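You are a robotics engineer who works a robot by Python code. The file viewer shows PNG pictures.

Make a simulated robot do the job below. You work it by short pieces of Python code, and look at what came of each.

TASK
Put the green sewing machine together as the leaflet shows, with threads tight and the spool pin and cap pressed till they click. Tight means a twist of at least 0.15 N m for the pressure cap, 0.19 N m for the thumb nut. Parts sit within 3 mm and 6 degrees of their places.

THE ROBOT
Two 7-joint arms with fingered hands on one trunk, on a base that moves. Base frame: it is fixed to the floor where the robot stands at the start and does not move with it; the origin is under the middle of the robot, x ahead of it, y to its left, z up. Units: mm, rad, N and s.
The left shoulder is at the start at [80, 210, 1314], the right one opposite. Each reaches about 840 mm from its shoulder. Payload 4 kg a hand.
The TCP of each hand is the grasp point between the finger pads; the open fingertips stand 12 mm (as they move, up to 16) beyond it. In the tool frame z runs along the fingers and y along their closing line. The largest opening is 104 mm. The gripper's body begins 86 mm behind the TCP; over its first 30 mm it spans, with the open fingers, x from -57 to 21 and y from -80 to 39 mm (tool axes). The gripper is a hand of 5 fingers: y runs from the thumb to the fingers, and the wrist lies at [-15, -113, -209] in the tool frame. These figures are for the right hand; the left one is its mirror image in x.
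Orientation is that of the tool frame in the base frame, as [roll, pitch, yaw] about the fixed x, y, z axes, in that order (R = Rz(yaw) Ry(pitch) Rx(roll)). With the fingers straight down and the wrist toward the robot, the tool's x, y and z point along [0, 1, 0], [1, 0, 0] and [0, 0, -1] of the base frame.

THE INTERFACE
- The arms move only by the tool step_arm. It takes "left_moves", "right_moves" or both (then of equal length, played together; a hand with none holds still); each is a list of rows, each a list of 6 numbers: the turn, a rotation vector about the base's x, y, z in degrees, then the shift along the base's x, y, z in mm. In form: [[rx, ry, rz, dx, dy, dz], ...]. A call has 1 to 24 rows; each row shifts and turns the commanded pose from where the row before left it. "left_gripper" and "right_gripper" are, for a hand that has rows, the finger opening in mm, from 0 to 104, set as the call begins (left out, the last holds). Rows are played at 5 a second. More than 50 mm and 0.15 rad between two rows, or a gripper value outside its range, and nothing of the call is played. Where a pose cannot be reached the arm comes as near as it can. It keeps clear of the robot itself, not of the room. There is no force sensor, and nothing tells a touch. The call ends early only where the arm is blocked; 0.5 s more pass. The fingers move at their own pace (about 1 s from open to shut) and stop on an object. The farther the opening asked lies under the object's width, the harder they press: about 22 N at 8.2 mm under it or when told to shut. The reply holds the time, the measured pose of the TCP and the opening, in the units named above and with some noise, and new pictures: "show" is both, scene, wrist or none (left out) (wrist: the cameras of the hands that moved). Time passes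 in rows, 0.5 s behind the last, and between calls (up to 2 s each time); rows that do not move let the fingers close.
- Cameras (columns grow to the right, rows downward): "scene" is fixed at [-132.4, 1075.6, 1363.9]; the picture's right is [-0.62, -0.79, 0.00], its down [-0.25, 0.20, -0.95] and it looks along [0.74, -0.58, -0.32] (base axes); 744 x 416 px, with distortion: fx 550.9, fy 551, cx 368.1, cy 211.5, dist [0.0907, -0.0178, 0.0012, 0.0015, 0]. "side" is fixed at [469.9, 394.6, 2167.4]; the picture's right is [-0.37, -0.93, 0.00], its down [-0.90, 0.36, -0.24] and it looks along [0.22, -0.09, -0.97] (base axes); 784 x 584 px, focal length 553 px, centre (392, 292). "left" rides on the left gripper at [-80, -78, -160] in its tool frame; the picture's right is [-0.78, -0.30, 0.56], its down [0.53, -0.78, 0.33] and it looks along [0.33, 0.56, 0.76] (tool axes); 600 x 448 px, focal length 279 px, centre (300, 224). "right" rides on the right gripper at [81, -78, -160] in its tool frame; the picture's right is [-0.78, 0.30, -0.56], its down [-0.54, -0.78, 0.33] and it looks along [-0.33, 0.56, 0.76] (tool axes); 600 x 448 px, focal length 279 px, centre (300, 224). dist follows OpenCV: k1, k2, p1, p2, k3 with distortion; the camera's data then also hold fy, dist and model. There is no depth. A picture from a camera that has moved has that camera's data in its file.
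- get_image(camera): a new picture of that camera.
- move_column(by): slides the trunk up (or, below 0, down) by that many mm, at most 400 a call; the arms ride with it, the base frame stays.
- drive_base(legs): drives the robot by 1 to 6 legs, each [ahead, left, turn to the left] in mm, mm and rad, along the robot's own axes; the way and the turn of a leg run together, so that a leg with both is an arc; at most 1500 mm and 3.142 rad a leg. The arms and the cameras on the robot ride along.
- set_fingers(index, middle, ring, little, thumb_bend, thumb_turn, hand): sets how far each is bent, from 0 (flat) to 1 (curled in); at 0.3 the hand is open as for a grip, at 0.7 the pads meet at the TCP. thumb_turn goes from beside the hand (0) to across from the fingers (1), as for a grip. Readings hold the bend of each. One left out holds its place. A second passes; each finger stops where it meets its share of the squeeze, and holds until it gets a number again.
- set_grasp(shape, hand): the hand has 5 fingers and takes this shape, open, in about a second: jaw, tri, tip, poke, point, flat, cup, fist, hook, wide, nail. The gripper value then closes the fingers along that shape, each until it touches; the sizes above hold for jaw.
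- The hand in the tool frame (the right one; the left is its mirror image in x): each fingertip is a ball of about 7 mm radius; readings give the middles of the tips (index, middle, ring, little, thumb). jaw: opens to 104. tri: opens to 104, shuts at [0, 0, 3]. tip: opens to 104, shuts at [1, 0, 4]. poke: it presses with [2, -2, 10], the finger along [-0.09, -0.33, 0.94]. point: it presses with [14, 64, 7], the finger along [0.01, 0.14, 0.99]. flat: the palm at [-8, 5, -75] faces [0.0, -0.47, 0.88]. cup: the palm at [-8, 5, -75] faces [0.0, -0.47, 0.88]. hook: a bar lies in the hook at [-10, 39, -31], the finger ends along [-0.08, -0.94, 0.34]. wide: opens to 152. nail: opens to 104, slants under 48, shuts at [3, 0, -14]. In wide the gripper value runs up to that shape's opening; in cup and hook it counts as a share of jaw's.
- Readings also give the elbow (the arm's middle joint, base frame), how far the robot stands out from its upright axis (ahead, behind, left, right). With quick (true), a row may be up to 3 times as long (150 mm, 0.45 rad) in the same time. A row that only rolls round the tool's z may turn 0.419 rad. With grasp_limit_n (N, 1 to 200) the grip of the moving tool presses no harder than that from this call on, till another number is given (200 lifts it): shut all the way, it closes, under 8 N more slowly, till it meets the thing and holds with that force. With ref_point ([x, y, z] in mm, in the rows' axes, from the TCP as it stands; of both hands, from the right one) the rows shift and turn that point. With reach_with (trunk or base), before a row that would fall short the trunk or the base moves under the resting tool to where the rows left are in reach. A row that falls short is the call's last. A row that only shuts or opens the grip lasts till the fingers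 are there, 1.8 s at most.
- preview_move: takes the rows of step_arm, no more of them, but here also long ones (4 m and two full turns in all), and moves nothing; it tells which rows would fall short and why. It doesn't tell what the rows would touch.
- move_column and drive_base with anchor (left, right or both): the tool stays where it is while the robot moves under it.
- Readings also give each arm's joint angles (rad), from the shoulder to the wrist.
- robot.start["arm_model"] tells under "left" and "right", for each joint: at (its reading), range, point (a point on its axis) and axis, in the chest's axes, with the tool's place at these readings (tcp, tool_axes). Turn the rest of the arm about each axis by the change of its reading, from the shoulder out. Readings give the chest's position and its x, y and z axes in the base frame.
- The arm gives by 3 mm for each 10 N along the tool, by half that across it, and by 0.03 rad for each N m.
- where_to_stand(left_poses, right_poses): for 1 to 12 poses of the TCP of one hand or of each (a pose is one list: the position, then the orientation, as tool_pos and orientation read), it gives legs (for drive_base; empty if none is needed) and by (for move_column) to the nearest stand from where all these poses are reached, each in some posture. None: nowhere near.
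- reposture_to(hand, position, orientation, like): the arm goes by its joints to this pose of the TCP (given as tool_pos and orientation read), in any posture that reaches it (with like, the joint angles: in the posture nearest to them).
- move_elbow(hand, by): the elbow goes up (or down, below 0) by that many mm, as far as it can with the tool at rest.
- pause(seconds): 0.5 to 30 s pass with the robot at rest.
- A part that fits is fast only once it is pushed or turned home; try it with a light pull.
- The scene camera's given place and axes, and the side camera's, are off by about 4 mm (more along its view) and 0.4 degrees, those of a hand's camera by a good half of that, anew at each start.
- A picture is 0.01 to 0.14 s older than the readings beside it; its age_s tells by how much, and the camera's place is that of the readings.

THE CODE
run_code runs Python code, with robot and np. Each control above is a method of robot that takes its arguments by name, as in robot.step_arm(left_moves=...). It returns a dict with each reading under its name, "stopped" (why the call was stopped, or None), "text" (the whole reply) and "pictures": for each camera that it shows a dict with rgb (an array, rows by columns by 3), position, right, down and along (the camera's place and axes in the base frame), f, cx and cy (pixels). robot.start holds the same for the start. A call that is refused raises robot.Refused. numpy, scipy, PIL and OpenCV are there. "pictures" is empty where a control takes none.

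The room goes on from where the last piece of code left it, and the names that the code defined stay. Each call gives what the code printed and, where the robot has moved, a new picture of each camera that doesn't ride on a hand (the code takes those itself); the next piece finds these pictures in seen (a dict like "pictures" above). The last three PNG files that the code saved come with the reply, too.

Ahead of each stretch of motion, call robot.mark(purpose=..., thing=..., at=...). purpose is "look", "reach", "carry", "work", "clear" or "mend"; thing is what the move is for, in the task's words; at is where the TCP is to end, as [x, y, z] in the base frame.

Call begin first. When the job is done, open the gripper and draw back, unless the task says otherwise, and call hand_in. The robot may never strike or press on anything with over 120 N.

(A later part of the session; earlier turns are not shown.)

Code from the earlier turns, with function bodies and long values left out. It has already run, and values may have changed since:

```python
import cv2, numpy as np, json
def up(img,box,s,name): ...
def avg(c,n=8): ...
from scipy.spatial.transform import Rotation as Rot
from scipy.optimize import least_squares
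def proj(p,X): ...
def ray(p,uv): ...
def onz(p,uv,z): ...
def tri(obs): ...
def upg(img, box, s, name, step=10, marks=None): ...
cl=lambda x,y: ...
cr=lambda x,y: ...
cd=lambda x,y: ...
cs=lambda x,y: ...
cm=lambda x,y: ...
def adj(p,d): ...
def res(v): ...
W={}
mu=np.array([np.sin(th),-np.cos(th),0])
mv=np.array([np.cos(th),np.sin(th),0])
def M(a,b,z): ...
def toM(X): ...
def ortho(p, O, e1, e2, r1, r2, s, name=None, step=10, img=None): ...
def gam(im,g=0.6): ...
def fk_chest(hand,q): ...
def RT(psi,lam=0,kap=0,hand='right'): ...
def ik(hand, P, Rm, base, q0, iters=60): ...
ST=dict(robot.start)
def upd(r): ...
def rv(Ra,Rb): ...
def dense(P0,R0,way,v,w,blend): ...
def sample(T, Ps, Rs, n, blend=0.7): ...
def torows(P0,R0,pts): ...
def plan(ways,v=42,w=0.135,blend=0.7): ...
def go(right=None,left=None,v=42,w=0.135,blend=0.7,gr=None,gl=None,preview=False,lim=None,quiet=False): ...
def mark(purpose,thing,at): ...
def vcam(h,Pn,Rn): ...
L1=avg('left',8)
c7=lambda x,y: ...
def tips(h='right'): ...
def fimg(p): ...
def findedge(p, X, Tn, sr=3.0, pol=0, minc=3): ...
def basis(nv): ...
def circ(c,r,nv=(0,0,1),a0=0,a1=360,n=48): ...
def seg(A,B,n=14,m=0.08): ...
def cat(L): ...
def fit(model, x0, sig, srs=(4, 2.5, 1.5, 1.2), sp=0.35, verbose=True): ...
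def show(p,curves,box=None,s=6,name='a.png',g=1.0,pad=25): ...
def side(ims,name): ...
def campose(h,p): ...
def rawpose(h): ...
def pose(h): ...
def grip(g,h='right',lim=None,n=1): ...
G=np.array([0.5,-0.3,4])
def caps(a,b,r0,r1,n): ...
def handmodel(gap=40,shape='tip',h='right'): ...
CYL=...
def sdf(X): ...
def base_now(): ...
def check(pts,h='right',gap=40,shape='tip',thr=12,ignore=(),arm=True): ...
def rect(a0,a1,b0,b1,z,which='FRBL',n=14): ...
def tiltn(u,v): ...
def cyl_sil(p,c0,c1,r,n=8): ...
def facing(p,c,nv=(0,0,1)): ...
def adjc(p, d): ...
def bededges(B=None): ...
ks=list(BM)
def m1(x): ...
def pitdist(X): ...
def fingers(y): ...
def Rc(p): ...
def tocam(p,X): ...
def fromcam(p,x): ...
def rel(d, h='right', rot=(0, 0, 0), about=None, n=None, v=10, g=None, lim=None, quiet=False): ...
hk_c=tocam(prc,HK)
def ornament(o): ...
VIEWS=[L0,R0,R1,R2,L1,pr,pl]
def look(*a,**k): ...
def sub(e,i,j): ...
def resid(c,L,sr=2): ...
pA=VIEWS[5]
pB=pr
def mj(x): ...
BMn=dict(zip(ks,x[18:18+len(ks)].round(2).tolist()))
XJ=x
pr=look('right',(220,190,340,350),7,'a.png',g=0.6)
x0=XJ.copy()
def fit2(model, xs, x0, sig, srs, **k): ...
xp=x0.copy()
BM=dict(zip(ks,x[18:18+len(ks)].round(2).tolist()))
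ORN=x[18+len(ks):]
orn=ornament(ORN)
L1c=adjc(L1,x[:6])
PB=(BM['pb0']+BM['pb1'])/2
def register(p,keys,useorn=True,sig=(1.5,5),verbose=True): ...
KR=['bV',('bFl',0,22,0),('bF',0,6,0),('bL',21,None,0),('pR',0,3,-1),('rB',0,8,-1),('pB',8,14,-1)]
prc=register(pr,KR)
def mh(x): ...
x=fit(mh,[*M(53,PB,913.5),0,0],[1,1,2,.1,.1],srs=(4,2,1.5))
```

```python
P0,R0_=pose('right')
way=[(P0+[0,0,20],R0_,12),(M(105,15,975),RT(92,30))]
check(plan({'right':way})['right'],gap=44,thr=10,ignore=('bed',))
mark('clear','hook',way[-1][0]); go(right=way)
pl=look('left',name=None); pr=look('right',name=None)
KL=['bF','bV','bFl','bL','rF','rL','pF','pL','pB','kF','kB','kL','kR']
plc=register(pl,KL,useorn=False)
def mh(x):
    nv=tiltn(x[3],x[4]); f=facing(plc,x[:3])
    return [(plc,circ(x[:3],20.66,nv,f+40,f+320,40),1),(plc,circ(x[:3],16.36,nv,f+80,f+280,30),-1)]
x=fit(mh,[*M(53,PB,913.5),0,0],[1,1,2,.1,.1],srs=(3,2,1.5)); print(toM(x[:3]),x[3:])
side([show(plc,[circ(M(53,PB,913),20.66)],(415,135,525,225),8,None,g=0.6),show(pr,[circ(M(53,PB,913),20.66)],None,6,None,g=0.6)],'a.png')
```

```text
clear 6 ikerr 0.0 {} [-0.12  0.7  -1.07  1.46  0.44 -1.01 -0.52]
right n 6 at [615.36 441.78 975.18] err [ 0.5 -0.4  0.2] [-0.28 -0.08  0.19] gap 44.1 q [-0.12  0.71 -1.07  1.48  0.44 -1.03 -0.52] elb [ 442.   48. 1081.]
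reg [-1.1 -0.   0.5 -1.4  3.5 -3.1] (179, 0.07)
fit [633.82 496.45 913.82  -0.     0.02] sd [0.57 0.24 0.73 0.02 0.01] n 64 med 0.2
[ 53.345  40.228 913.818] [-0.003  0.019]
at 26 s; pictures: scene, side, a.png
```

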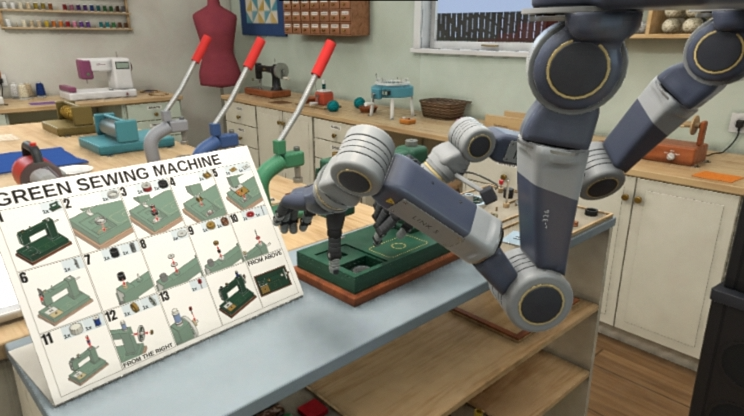

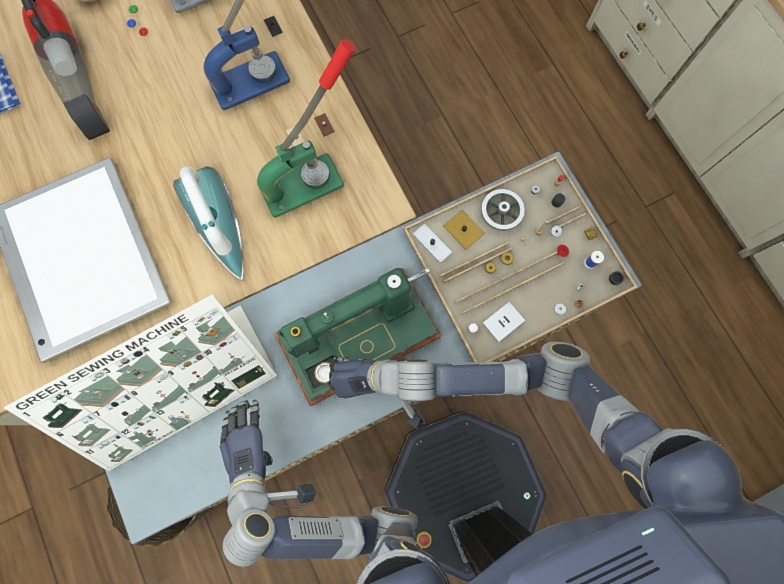

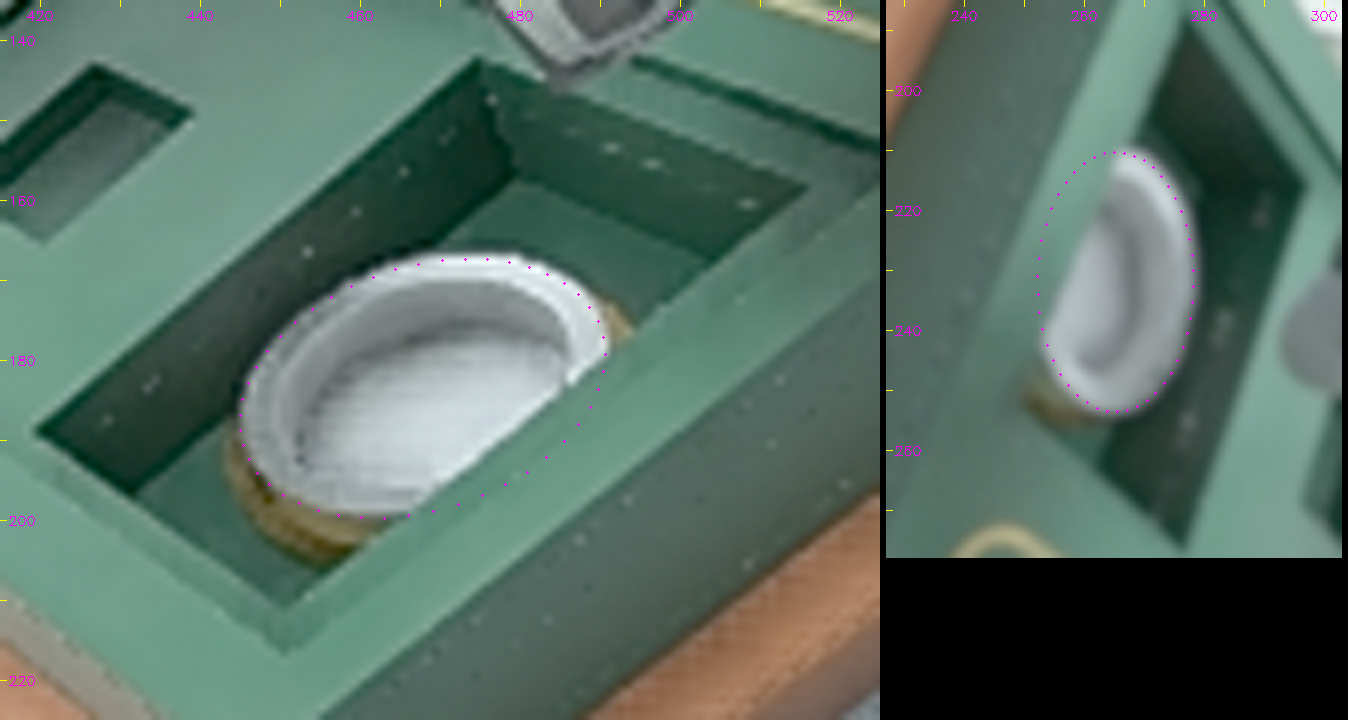

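```python
PC=np.array([593,-219.5,899.])
for psi in (-25,0,45,70,90,105):
    Rn_=RT(psi,30); print(psi,end=' '); check([(PC-Rn_@G,Rn_)],gap=44,thr=20,ignore=('table','case'))
Rg=RT(90,30)
way=[(np.array([575,150,1010.]),Rg),(PC+[-5,20,95],Rg),(PC+[0,0,35]-Rg@G,Rg,25)]
check(plan({'right':way})['right'],gap=44,thr=25,ignore=('table','case')); go(right=way,preview=True);
```

```text
-25 clear 1 ikerr 0.0 {'index/spool': (np.float64(0.7), 0), 'others/spool': (np.float64(17.1), 0), 'palm/spool': (np.float64(13.6), 0)} [ 1.01  0.13 -0.62  1.65 -0.43 -1.12 -0.05]
0 clear 1 ikerr 0.0 {'index/spool': (np.float64(-11.8), 0), 'others/spool': (np.float64(10.8), 0)} [ 1.19  0.04 -0.55  1.73  0.06 -0.96 -0.82]
45 clear 1 ikerr 0.0 {'index/spool': (np.float64(10.1), 0), 'others/spool': (np.float64(13.2), 0)} [ 1.02  0.22 -0.05  1.54  0.74 -1.41 -1.92]
70 clear 1 ikerr 0.0 {'others/spool': (np.float64(16.1), 0)} [ 1.04  0.41 -0.03  1.29  0.82 -1.71 -2.29]
90 clear 1 ikerr 0.0 {'others/spool': (np.float64(19.6), 0)} [ 1.11  0.59 -0.19  1.04  0.89 -1.86 -2.54]
105 clear 1 ikerr 0.0 {} [ 1.14  0.74 -0.38  0.83  0.98 -1.92 -2.74]
clear 20 ikerr 0.0 {} [ 1.44  0.73 -0.81  1.13  1.31 -1.73 -2.36]
20 every row is in reach
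right fingertips at the last pose, as now bent (base frame): [[592.0, -189.0, 935.0], [574.0, -223.0, 984.0], [584.0, -226.0, 999.0], [590.0, -227.0, 1010.0], [591.0, -248.0, 936.0]]
at 26 s; pictures: scene, side
```

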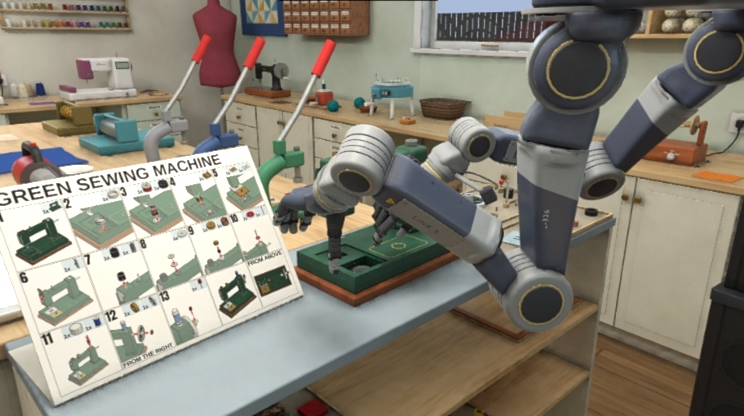

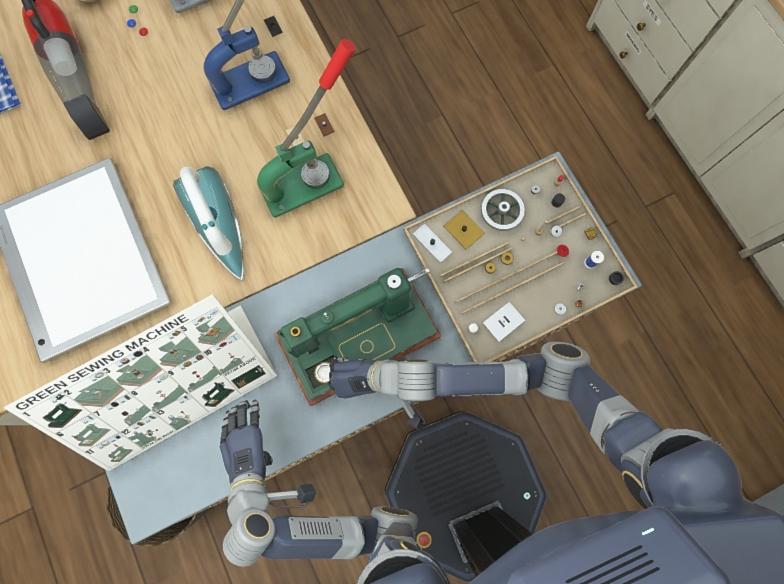

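```python
EST={}
def meas(h):
    a=campose(h,robot.get_image(camera=h)['pictures'][h]); b=rawpose(h)
    return (a[0]+b[0])/2,Rot.from_matrix([a[1],b[1]]).mean().as_matrix()
for h in ('left','right'): EST[h]=meas(h)
def pose(h): return EST[h][0].copy(),EST[h][1].copy()
def step(k=0.4,**kw):
    r=upd(robot.step_arm(**kw))
    for h in ('left','right'):
        if h+'_moves' in kw:
            Pn,Rn=EST[h]
            for row in kw[h+'_moves']: Pn=Pn+row[3:]; Rn=Rot.from_rotvec(row[:3],degrees=True).as_matrix()@Rn
            Pm,Rm=meas(h); kk=1 if r.get('stopped') else k
            step.dev=Pm-Pn; step.rdev=np.degrees(rv(Rn,Rm))
            EST[h]=(Pn+kk*(Pm-Pn),Rot.from_rotvec(kk*rv(Rn,Rm)).as_matrix()@Rn)
    return r
def go(right=None,left=None,v=42,w=0.135,blend=0.7,gr=None,gl=None,preview=False,lim=None,k=0.5):
    ways={h:x for h,x in (('right',right),('left',left)) if x is not None}
    pts=plan(ways,v,w,blend); rows={h:torows(*pose(h),pts[h]) for h in pts}; n=len(next(iter(rows.values())))
    if preview:
        st=int(np.ceil(n/24)); idx=sorted(set(list(range(n-1,-1,-st))))
        r=robot.preview_move(**{h+'_moves':torows(*pose(h),[pts[h][i] for i in idx]) for h in pts}); print(n,r['text'].split('fingertips at')[0][:600]); return pts
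    kk=int(np.ceil(n/24)); m=int(np.ceil(n/kk))
    for i in range(0,n,m):
        kw={h+'_moves':rows[h][i:i+m] for h in rows}
        if i==0:
            if gr is not None: kw['right_gripper']=gr
            if gl is not None: kw['left_gripper']=gl
            if lim is not None: kw['grasp_limit_n']=lim
        r=step(k=k if i+m>=n else 0,**kw)
        if r.get('stopped'): break
    for h in ways:
        Pn,Rn=meas(h); print(h,'n',n,'at',Pn.round(1),'err',(Pn-ways[h][-1][0]).round(1),np.degrees(rv(ways[h][-1][1],Rn)).round(2),'gap',ST[h+'_finger_gap'],'q',np.round(ST[h+'_joint angles'],2),'elb',np.round(ST[h+'_elbow']))
    return r
def rel(d,h='right',rot=(0,0,0),about=None,n=None,v=10,g=None,lim=None,k=0.2,extra=0):
    d=np.array(d,float); rot=np.array(rot,float); ab=np.zeros(3) if about is None else np.array(about,float)
    if n is None: n=int(max(1,np.ceil(np.linalg.norm(d)/v),np.ceil(np.linalg.norm(rot)/7)))
    Pp=[d*t+ab-Rot.from_rotvec(rot*t,degrees=True).apply(ab) for t in np.linspace(0,1,n+1)]
    kw={h+'_moves':[[float(y) for y in np.r_[rot/n,Pp[i+1]-Pp[i]]] for i in range(n)]+[[0.]*6]*extra}
    if g is not None: kw[h+'_gripper']=g
    if lim is not None: kw['grasp_limit_n']=lim
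    r=step(k=k,**kw); print('est',EST[h][0].round(1),'dev',step.dev.round(1),step.rdev.round(2),'gap',r[h+'_finger_gap']); return r
def grip(g,h='right',lim=None,n=2):
    kw={h+'_moves':[[0]*6]*n,h+'_gripper':g}
    if lim is not None: kw['grasp_limit_n']=lim
    r=step(k=0,**kw); print('gap',r[h+'_finger_gap'],'tips',r[h+'_fingertips'][0],r[h+'_fingertips'][4],'dev',step.dev.round(1)); return r
def look(h='right',box=(220,200,360,350),s=7,name=None,g=0.8,marks=None,n=5):
    p=avg(h,n); p['raw']={k:p[k] for k in('position','right','down','along')}
    if h in EST:
        p['tool']=pose(h); p['tips']=tips(h); p['hand']=h; p.update(vcam(h,*p['tool']))
    if name: upg(gam(p['rgb'],g),box,s,name,marks=None if marks is None else proj(p,marks))
    VIEWS.append(p); return p
Rg=RT(70,30)
way=[(np.array([575,150,1010.]),Rg),(PC+[-5,20,95],Rg),(PC+[0,0,35]-Rg@G,Rg,25)]
mark('reach','bobbin case',PC-Rg@G); go(right=way,gr=44)
pr=look()
def cylc(p,c,r,hh,nv=(0,0,1)):
    nv=np.array(nv,float); c=np.array(c,float); f=facing(p,c,nv)
    return [circ(c,r,nv,f+95,f+265,20),circ(c-hh*nv,r,nv,f-85,f+85,20)]+cyl_sil(p,c-hh*nv,c,r)
def fitcyl(ps,c,r,z0=885,sig=(3,3,2,1),srs=(4,2.5,1.5)):
    return fit(lambda x:[(p,e) for p in ps for e in cylc(p,x[:3],x[3],x[2]-z0)],[*c,r],sig,srs=srs)
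x=fitcyl([pr],[593,-219.5,900],15.5)
show(pr,cylc(pr,x[:3],x[3],x[2]-885)+[circ(W['spool'],14.5),circ(W['pspring'],5),circ(W['tspring'],7),circ(W['disc2'],14)],(170,130,380,340),6,'a.png',g=0.6);
```

```text
right n 20 at [ 589.6 -219.   937.8] err [-2.  -0.3  0.1] [ 0.21 -0.09  0.2 ] gap 44.2 q [ 1.33  0.47 -0.45  1.37  1.02 -1.69 -2.13] elb [ 274.  -76. 1042.]
fit [ 593.25 -221.27  898.19   15.35] sd [0.15 0.05 0.19 0.07] n 56 med 0.06
at 31 s; pictures: scene, side, a.png
```

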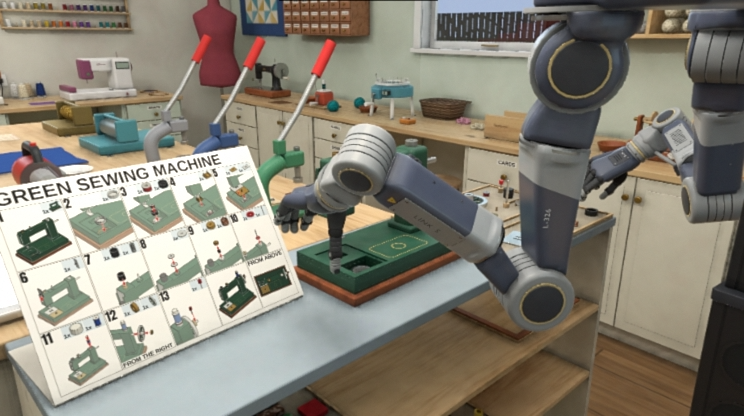

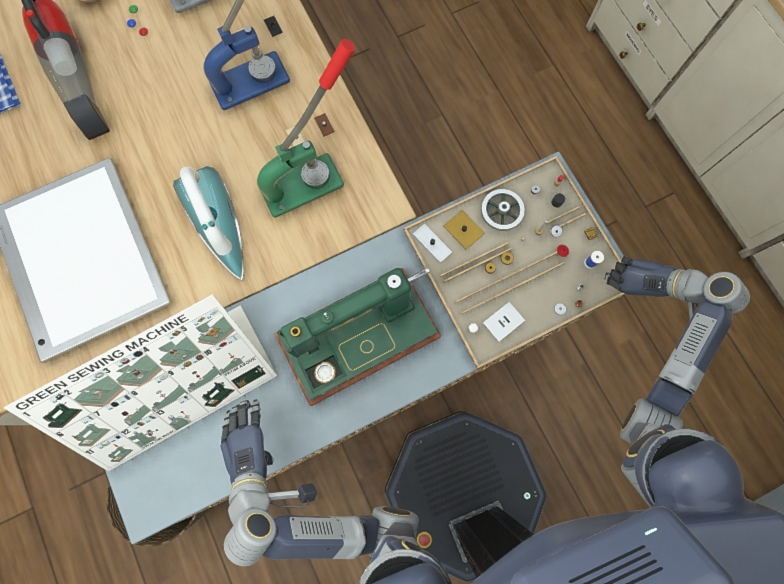

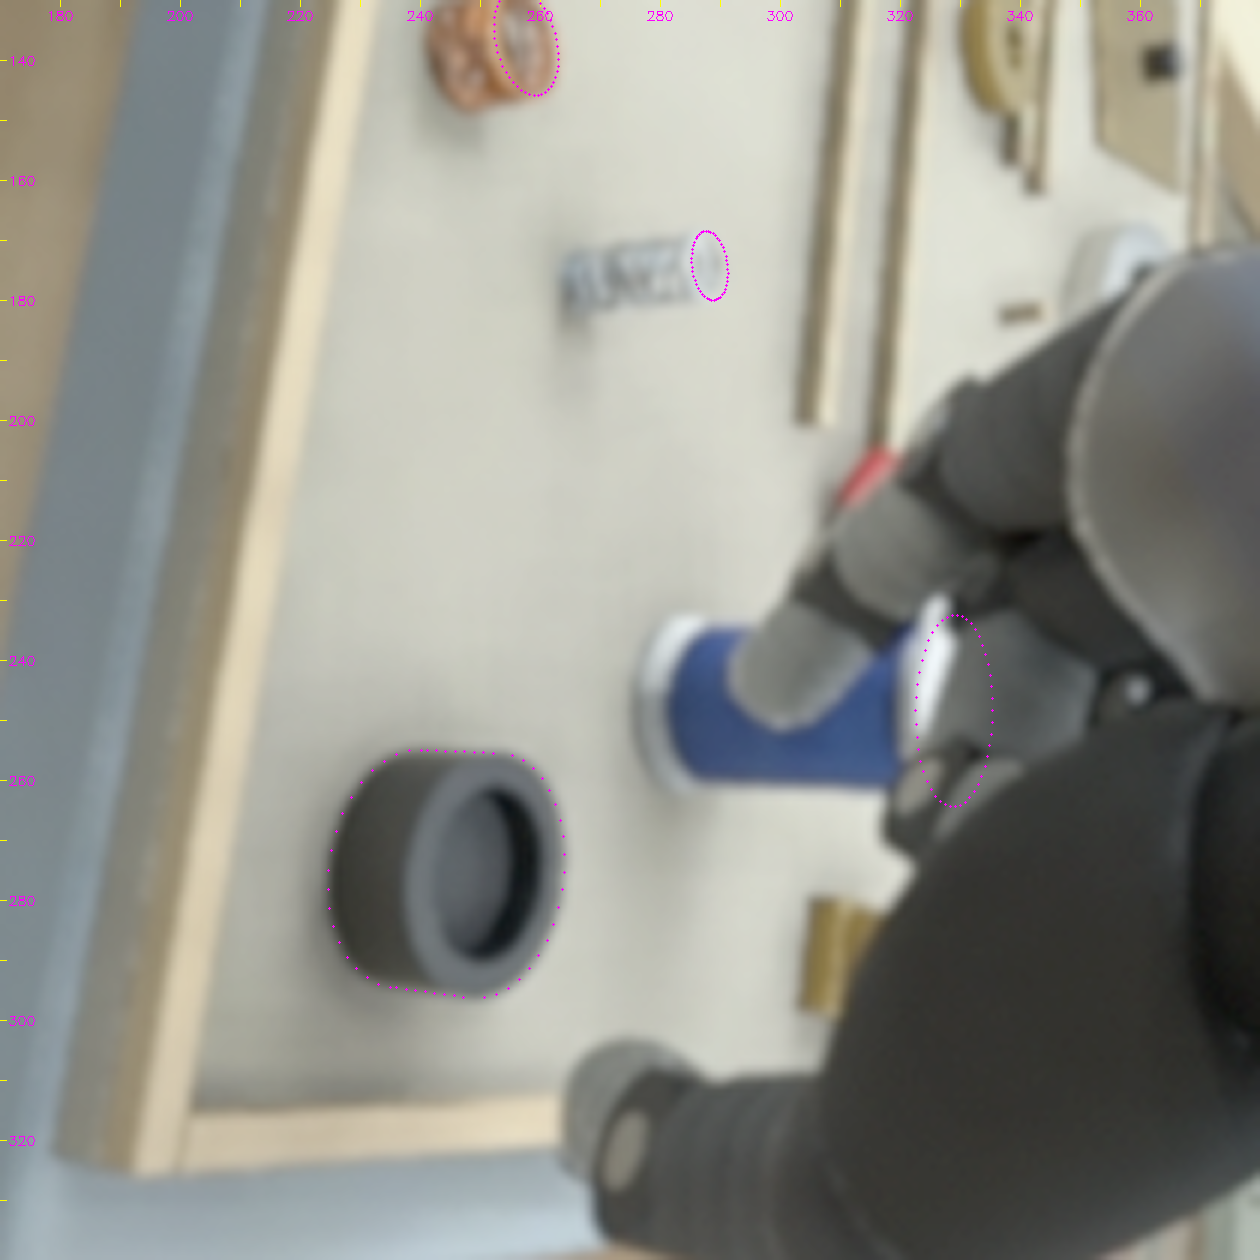

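```python
PC=np.array([593.2,-221.0,896.5])
go(right=[(PC-Rg@G,Rg)],v=16)
grip(0,lim=7,n=4)
p1=look()
P0,R0_=pose('right'); Rp=RT(100,30); CYL.pop('case')
way=[(P0+[-3,-3,70],Rg,30),(np.array([570,-100,1010.]),Rg),(np.array([580,200,1000.]),RT(80,30)),(M(75,10,968),Rp),(M(53,PB-1,940)-Rp@G,Rp,16)]
check(plan({'right':way})['right'],gap=30,thr=12,ignore=('table',))
print(ST['right_finger_gap'])
show(p1,cylc(p1,[593.25,-221.27,898.2],15.35,13.2),(240,220,340,330),8,'a.png',g=0.6);
```

```text
right n 4 at [ 592.  -218.1  900.9] err [0.2 2.1 0.7] [ 0.17 -0.11  0.19] gap 43.8 q [ 1.32  0.44 -0.45  1.28  1.   -1.62 -2.22] elb [ 275.  -70. 1035.]
gap 28.6 tips [0.9, 19.2, 3.8] [0.8, -22.0, 3.1] dev [ 0.1  0.5 -0.1]
clear 24 ikerr 0.0 {'index/bed': (np.float64(2.3), 23), 'thumb/bed': (np.float64(2.8), 23)} [-0.27  0.82 -1.06  1.15  0.65 -0.81 -0.71]
28.6
at 34 s; pictures: scene, side, a.png
```

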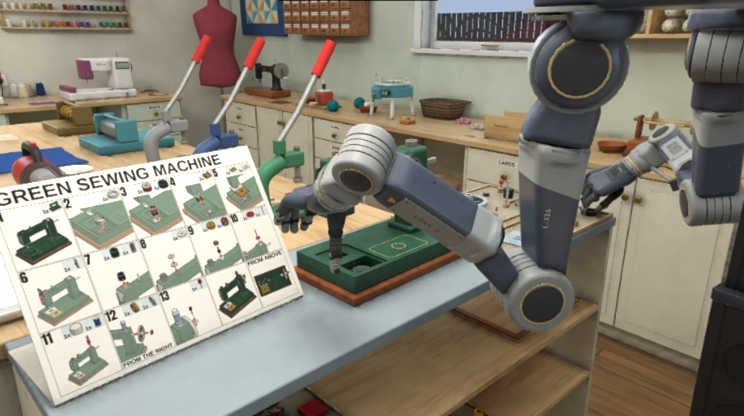

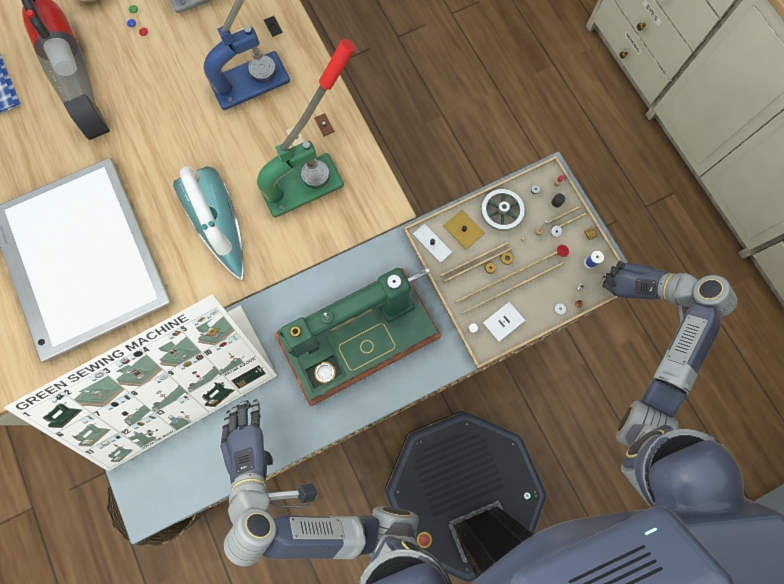

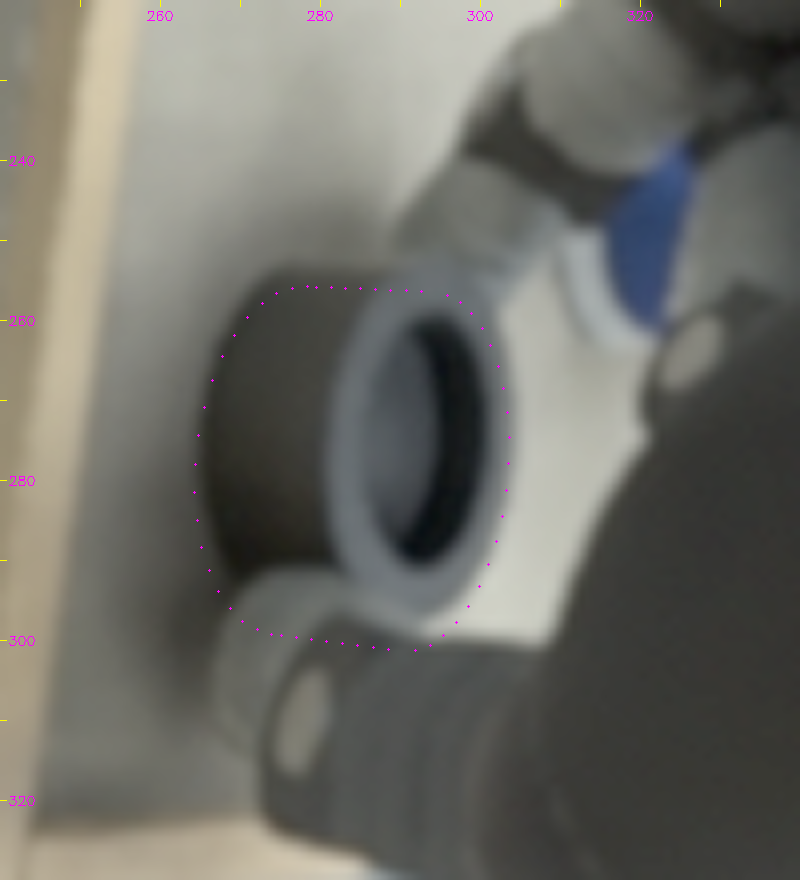

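```python
Rp=RT(94,30)
way=[(P0+[-3,-3,70],Rg,30),(np.array([570,-100,1010.]),Rg),(np.array([580,200,1000.]),RT(80,30)),(M(75,10,968),Rp),(M(53,PB-1,939)-Rp@G,Rp,16)]
mark('carry','bobbin case',way[-1][0]); go(right=way)
pr=look(); pl=look('left')
KL2=['bF','bV','bFl','bL','rF','rL',('pF',0,None,0)]
prc=register(pr,KR[:5]+[('rB',0,4,-1)]); plc=register(pl,KL2,useorn=False)
c0=pose('right')[0]+pose('right')[1]@[0.5,1,4]+[0,0,2]
cur=cylc(prc,c0,15.35,13.2)+[circ(M(53.3,40.3,913.7),20.66)]
side([show(prc,cur,(220,200,340,350),7,None,g=0.6),show(plc,cylc(plc,c0,15.35,13.2)+cur[-1:],(420,130,530,220),7,None,g=0.6)],'a.png')
```

```text
right n 24 at [632.7 497.7 940. ] err [ 1.   0.8 -2.8] [-0.04  0.01 -0.07] gap 27.6 q [-0.32  0.8  -1.02  1.16  0.49 -0.84 -0.54] elb [ 457.   92. 1098.]
reg [ 0.5 -0.7 -0.8  4.5 -2.7  1.2] (103, 0.17)
reg [-1.7  0.2  0.5  0.1  2.3 -2. ] (121, 0.13)
at 40 s; pictures: scene, side, a.png
```

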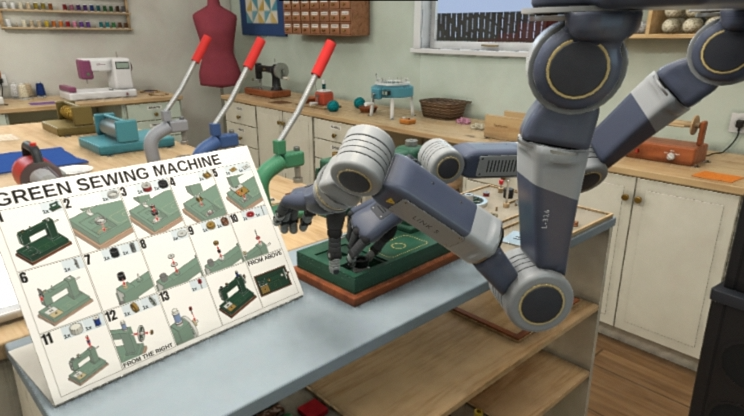

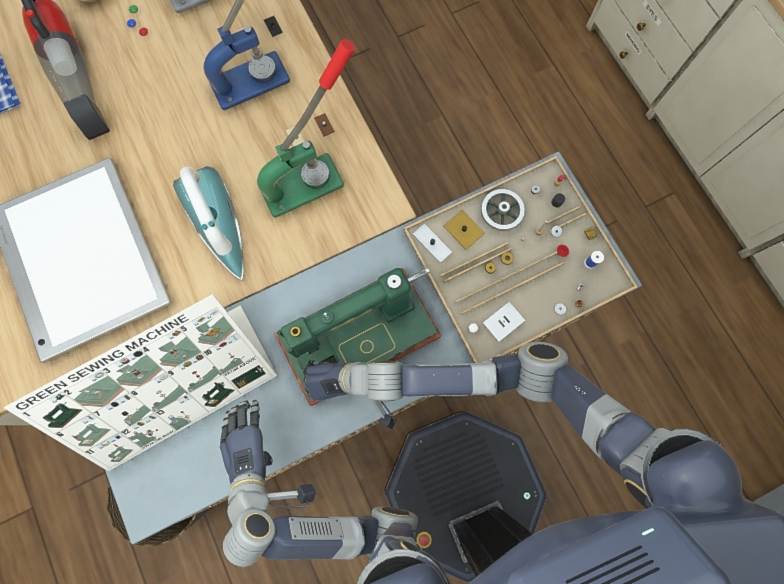

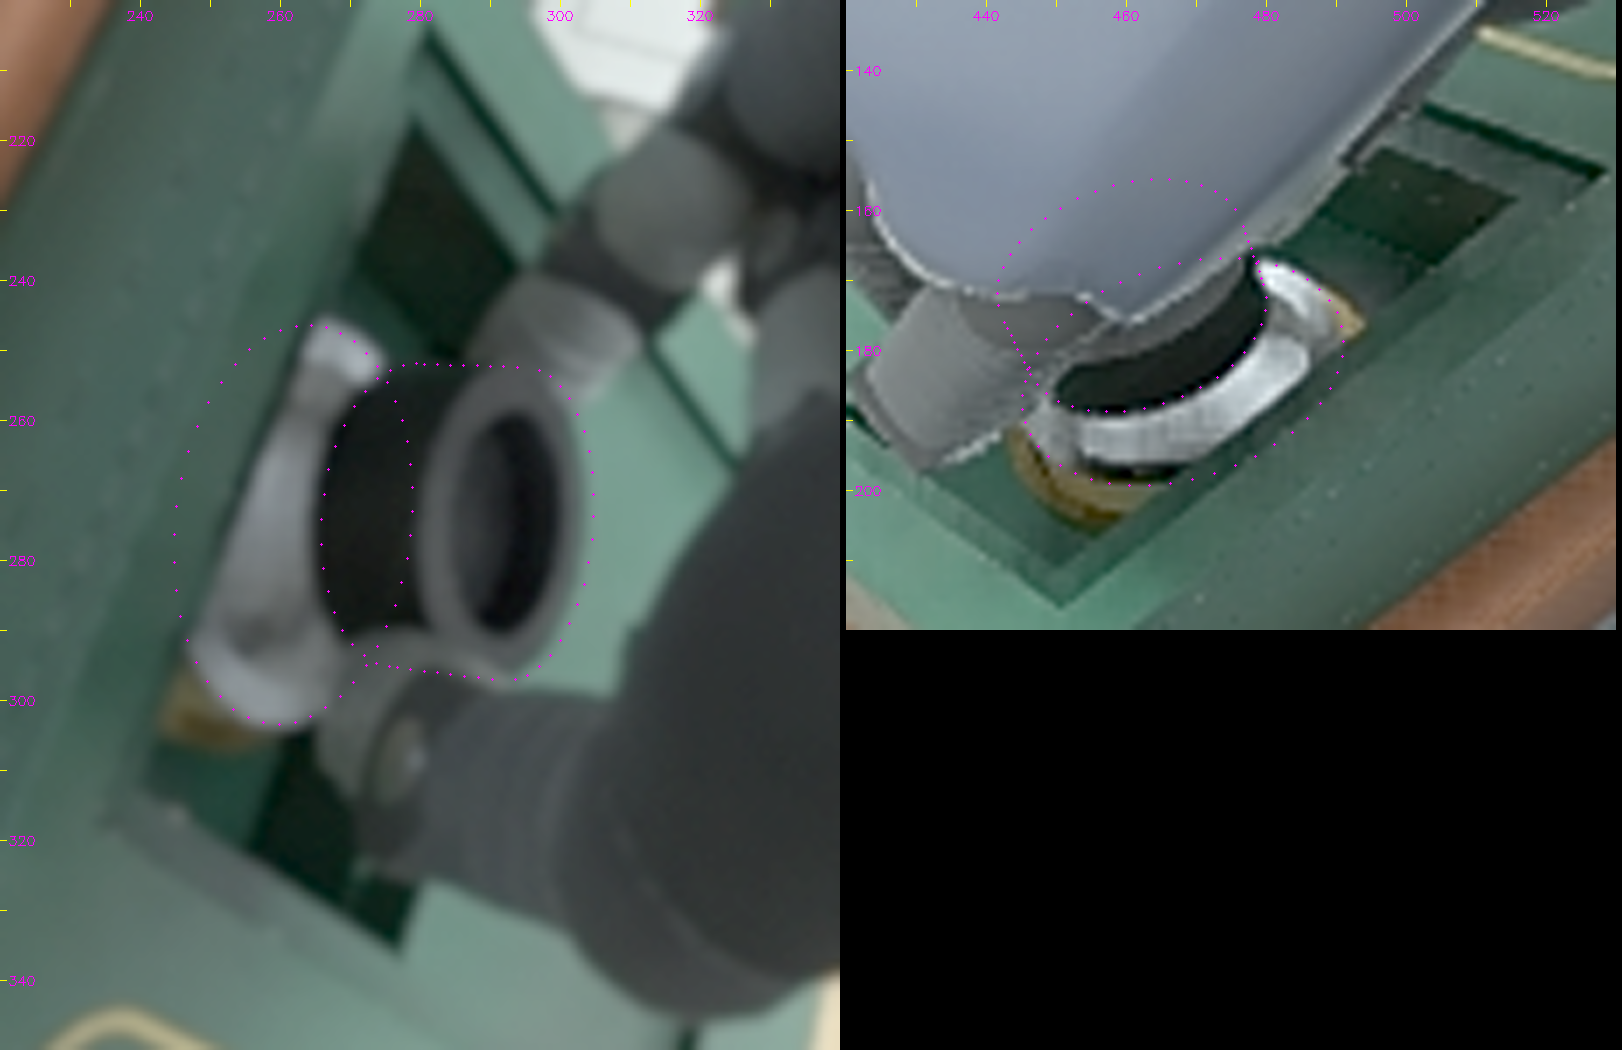

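```python
def mc(x):
    nv=tiltn(x[3],x[4]); c=x[:3]; fr=facing(prc,c); fl=facing(plc,c)
    return [(prc,circ(c,15.35,nv,fr+120,fr+240,16)),(prc,circ(c,x[5],nv,n=30)),(prc,circ(c,15.35,nv,fr-70,fr+70,16),1),(prc,circ(c-x[6]*nv,15.35,nv,fr-70,fr+60,16),-1),(plc,circ(c-x[6]*nv,15.35,nv,fl-60,fl+85,24),-1),(plc,circ(c,15.35,nv,fl-45,fl+60,14),1)]
x=fit(mc,[*c0,0,0,10.8,13.2],[3,3,3,.1,.1,1,.3],srs=(3,2,1.5)); CS=x.copy(); nv=tiltn(*x[3:5])
print('top',toM(x[:3]),'bottom',toM(x[:3]-13.2*nv),nv@mu,nv@mv)
def mk(x):
    fr=facing(prc,x); fl=facing(plc,x)
    return [(prc,circ(x,20.66,a0=fr+45,a1=fr+110,n=14),1),(prc,circ(x,20.66,a0=fr+245,a1=fr+270,n=6),1),(plc,circ(x,20.66,a0=fl+85,a1=fl+135,n=12),1),(plc,circ(x,16.4,a0=fl-55,a1=fl-10,n=10))]
y=fit(mk,M(53.3,40.3,913.7),[1,1,.5],srs=(2,1.5)); print(toM(y))
side([show(prc,[m[1] for m in mc(x)[:4]]+[m[1] for m in mk(y)[:2]],(230,230,320,320),8,None,g=0.6),show(plc,[m[1] for m in mc(x)[4:]]+[m[1] for m in mk(y)[2:]],(430,150,510,215),9,None,g=0.6)],'a.png')
```

```text
fit [633.67 498.27 938.3   -0.02  -0.    10.71  13.  ] sd [0.12 0.08 0.09 0.   0.01 0.07 0.09] n 114 med 0.16
top [ 51.523  40.297 938.298] bottom [ 51.506  40.62  925.102] 0.0013453969279472468 -0.0244907897516448
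fit [632.9  496.24 914.04] sd [0.23 0.08 0.15] n 42 med 0.38
[ 53.451  39.286 914.04 ]
at 40 s; pictures: a.png
```

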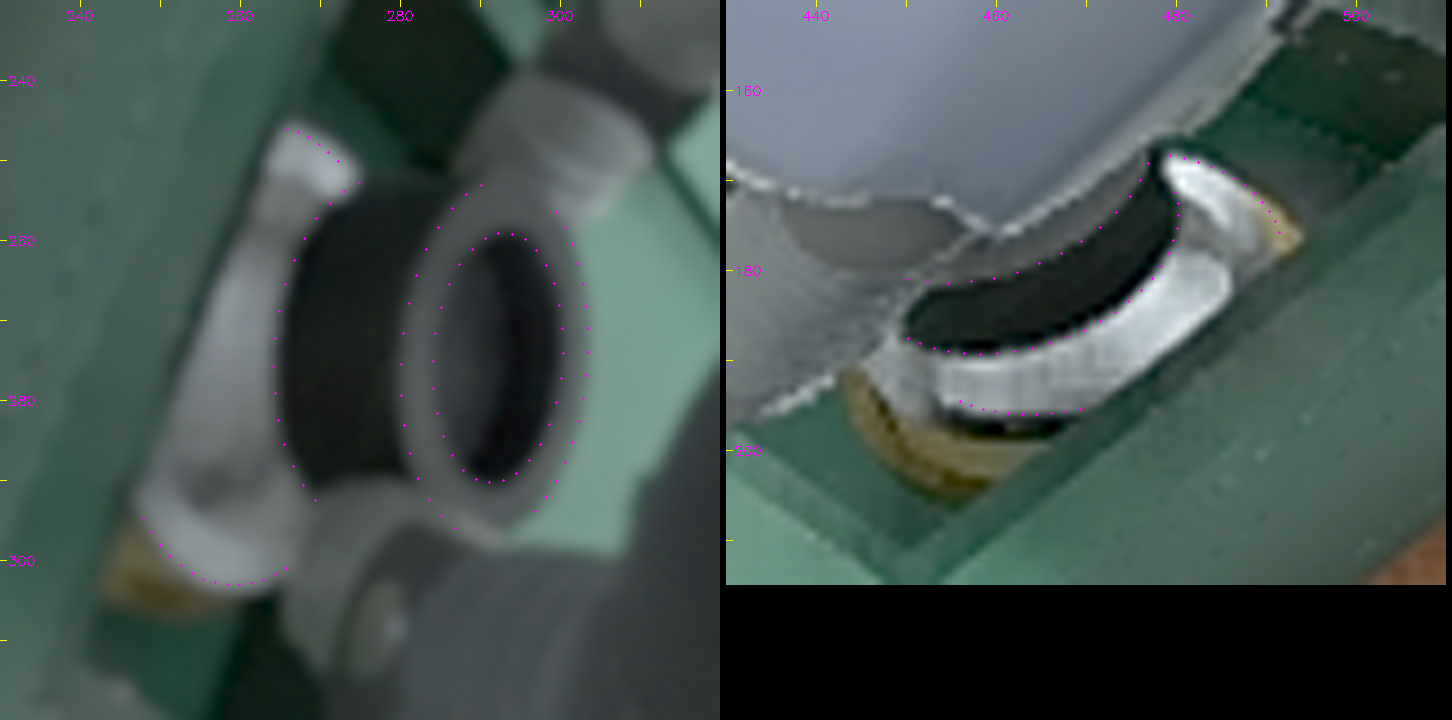

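```python
cs_c=tocam(prc,CS[:3])
mark('carry','bobbin case',M(53,40,924))
rel(1.8*mu-0.5*mv+[0,0,-9.5],n=2)
pr=look(); pl=look('left')
prc=register(pr,KR[:5]+[('rB',0,6,-1)]); plc=register(pl,KL2[:-1],useorn=False)
x=fit(mc,[*fromcam(prc,cs_c),*CS[3:]],[1,1,1,.03,.03,.1,.1],srs=(2,1.5)); nv=tiltn(*x[3:5])
print('pred',toM(fromcam(prc,cs_c)),'top',toM(x[:3]),'bottom',toM(x[:3]-13.2*nv))
side([show(prc,[m[1] for m in mc(x)[:4]]+[circ(M(53.3,40,913.8),20.66)],(230,230,320,320),8,None,g=0.6),show(plc,[m[1] for m in mc(x)[4:]]+[circ(M(53.3,40,913.8),20.66)],(430,150,510,215),9,None,g=0.6)],'a.png')
```

```text
est [632.1 495.5 931.8] dev [ 0.5 -0.1 -0. ] [ 0.04 -0.05 -0.03] gap 27.6
reg [-0.2 -1.1 -0.6  4.2 -2.5  1.2] (99, 0.17)
reg [-1.2  0.1 -0.1 -0.4  2.9 -2.1] (108, 0.12)
fit [632.84 496.02 929.15  -0.04  -0.01  10.62  13.12] sd [0.13 0.08 0.1  0.   0.01 0.06 0.08] n 97 med 0.25
pred [ 53.715  39.169 928.936] top [ 53.657  39.201 929.146] bottom [ 53.553  39.765 915.959]
at 40 s; pictures: scene, side, a.png
```

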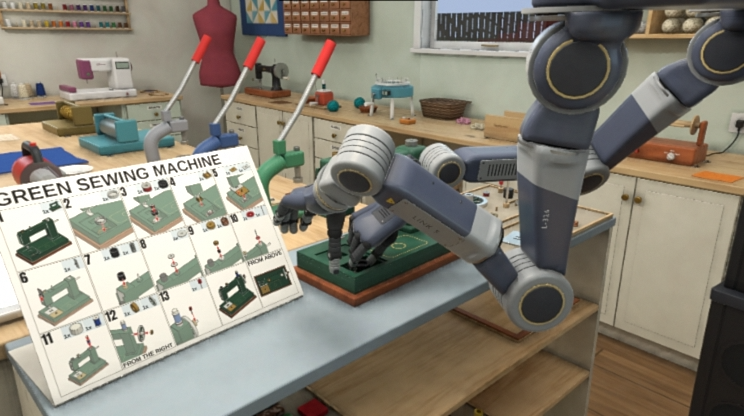

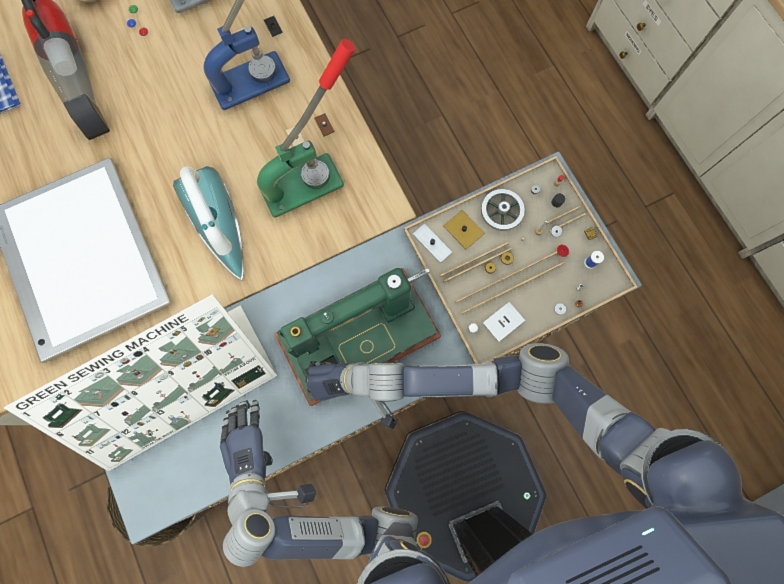

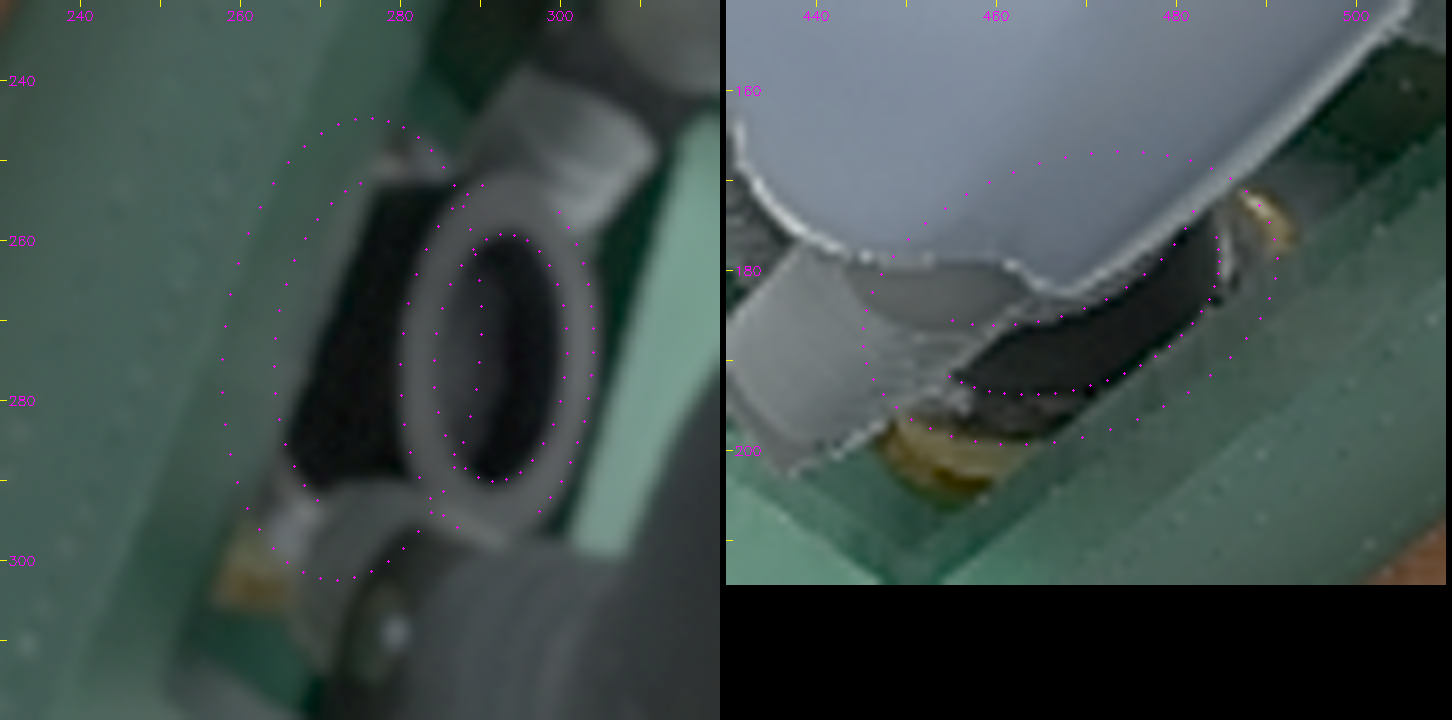

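```python
rel(-0.2*mu+0.3*mv+[0,0,-6.5],n=2,k=0)
mark('clear','bobbin case',pose('right')[0])
grip(35,n=2)
P0,R0_=pose('right')
way=[(P0+[0,0,22],R0_,12),(M(120,5,985),RT(85,30))]
mark('clear','bobbin case',way[-1][0]); go(right=way)
pl=look('left'); plc=register(pl,KL,useorn=False)
def mc2(x):
    nv=tiltn(x[3],x[4]); c=x[:3]; fl=facing(plc,c)
    return [(plc,circ(c,15.35,nv,fl+80,fl+280,24)),(plc,circ(c,10.7,nv,n=30))]
x=fit(mc2,[*M(53.3,40.2,919),0,0],[.7,.7,2,.1,.1],srs=(3,2,1.5)); print(toM(x[:3]),x[3:])
show(plc,[m[1] for m in mc2(x)],(425,145,515,215),11,'a.png',g=0.6);
```

```text
est [632.4 495.7 925.3] dev [-1.3 -0.6  1.7] [ 0.09 -0.16  0.02] gap 27.6
gap 33.3 tips [0.9, 22.5, 4.5] [1.4, -22.7, 2.0] dev [ 1.  -0.2  1.7]
right n 6 at [606.5 425.3 982.5] err [-0.2 -0.8 -2.5] [-0.09  0.13 -0.14] gap 35.1 q [-0.12  0.65 -1.06  1.57  0.29 -1.12 -0.37] elb [ 431.   50. 1070.]
reg [-0.8 -3.6 -0.  -2.7  2.5 -2.8] (152, 0.09)
fit [633.28 496.71 919.52  -0.13   0.07] sd [0.58 0.24 0.71 0.02 0.03] n 43 med 0.48
[ 53.024  39.728 919.52 ] [-0.133  0.071]
at 44 s; pictures: scene, side, a.png
```

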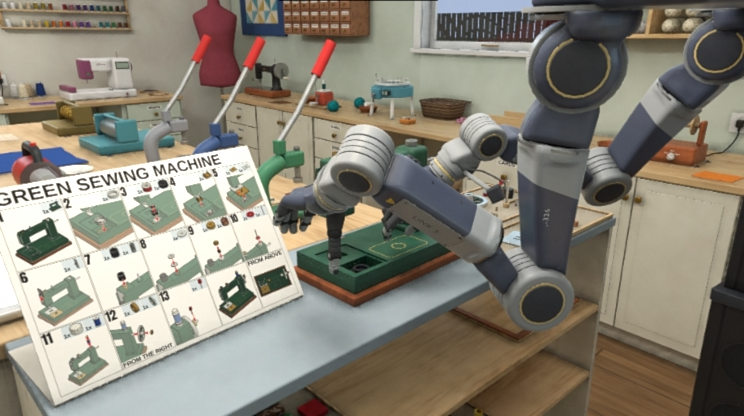

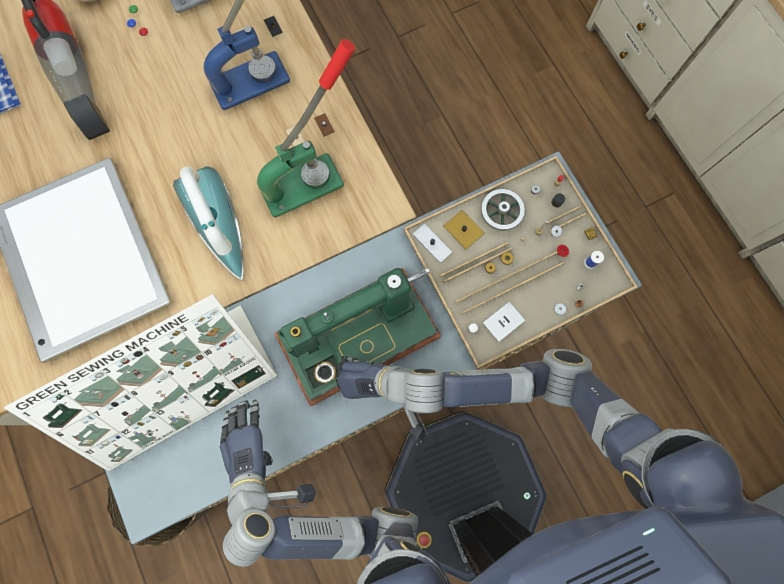

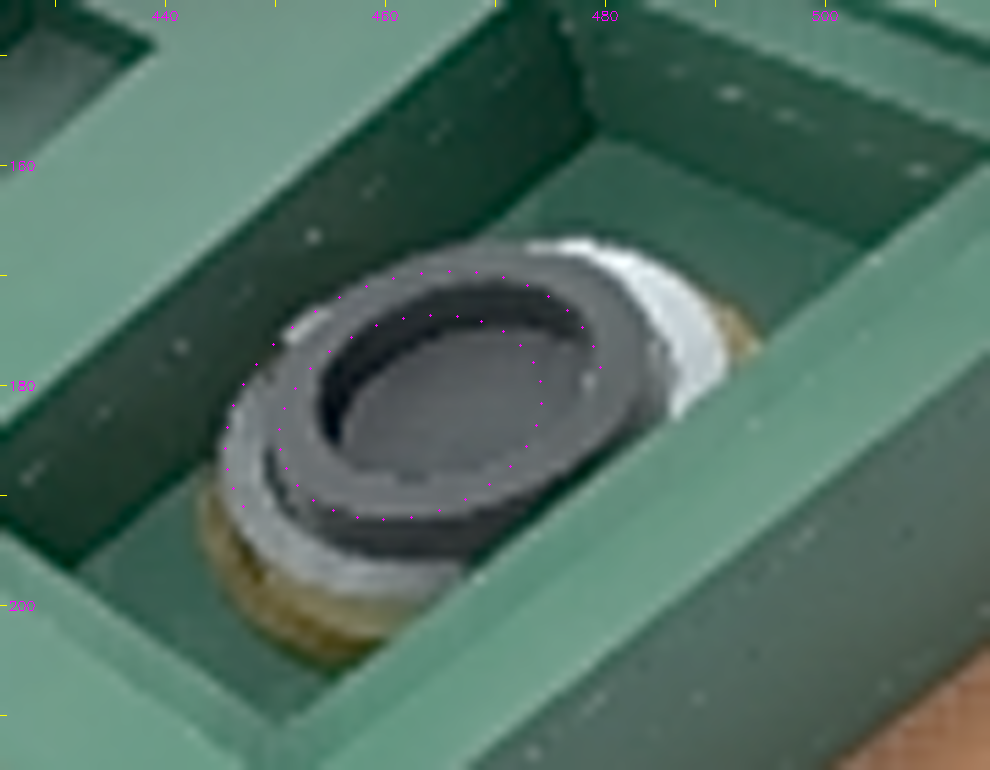

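```python
def samecam(p,ref):
    q=dict(p); fimg(p); q['g']=p['g']
    for k in ('position','right','down','along'): q[k]=ref[k]
    return q
def regL(p,keys,ref=None,useorn=False):
    q=samecam(p,ref or L1c); E=bededges(BM)
    def m(x):
        c=adjc(q,x); return [(c,E[k]) if isinstance(k,str) else (c,sub(E[k[0]],k[1],k[2]),k[3]) for k in keys]+([(c,)+tuple(e) for e in orn] if useorn else [])
    x=fit2(m,np.zeros(6),np.zeros(6),[1]*3+[2]*3,(3,2,1.5,1.2)); print('regL',x.round(1),fit2.info); return adjc(q,x)
plc=regL(pl,KL)
x=fit(mc2,[*M(53.3,40.2,918.5),0,0],[.7,.7,2,.1,.1],srs=(2,1.5)); print(toM(x[:3]),x[3:])
show(plc,[m[1] for m in mc2(x)],(425,145,515,215),9,'a.png',g=0.6)
PBo=np.array([869.3,-138,893.3])
for psi in (-45,-20,0,20,45,70):
    Rn_=RT(psi,30); print(psi,end=' '); check([(PBo-Rn_@G,Rn_)],gap=34,thr=20,ignore=('table','bobbin'))
```

```text
regL [0.1 0.9 0.5 0.1 1.4 0.2] (187, 0.07)
fit [632.74 496.9  920.4   -0.08   0.03] sd [0.56 0.23 0.68 0.01 0.02] n 53 med 0.25
[ 52.777  39.212 920.399] [-0.077  0.028]
-45 clear 1 ikerr 0.118 {'thumb/wheel': (np.float64(6.6), 0), 'others/cotter': (np.float64(20.0), 0)} [ 0.09  1.17 -0.6   0.07 -0.29 -1.09  0.91]
-20 clear 1 ikerr 0.0 {'thumb/wheel': (np.float64(14.9), 0)} [ 0.2   1.05 -0.64  0.29 -0.25 -0.91  0.54]
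0 clear 1 ikerr 0.0 {} [ 0.4   0.88 -0.67  0.64 -0.08 -0.8   0.09]
20 clear 1 ikerr 0.0 {'thumb/pcap': (np.float64(13.3), 0)} [ 0.56  0.83 -0.74  0.75  0.33 -0.67 -0.49]
45 clear 1 ikerr 0.0 {'index/wheel': (np.float64(11.4), 0), 'thumb/pcap': (np.float64(-0.5), 0)} [ 0.65  0.9  -0.78  0.65  1.04 -0.7  -1.41]
70 clear 1 ikerr 0.0 {'index/wheel': (np.float64(3.0), 0), 'thumb/pcap': (np.float64(0.3), 0), 'thumb/cotter': (np.float64(16.2), 0)} [ 0.54  1.12 -0.64  0.14  1.47 -0.99 -2.25]
at 44 s; pictures: a.png
```

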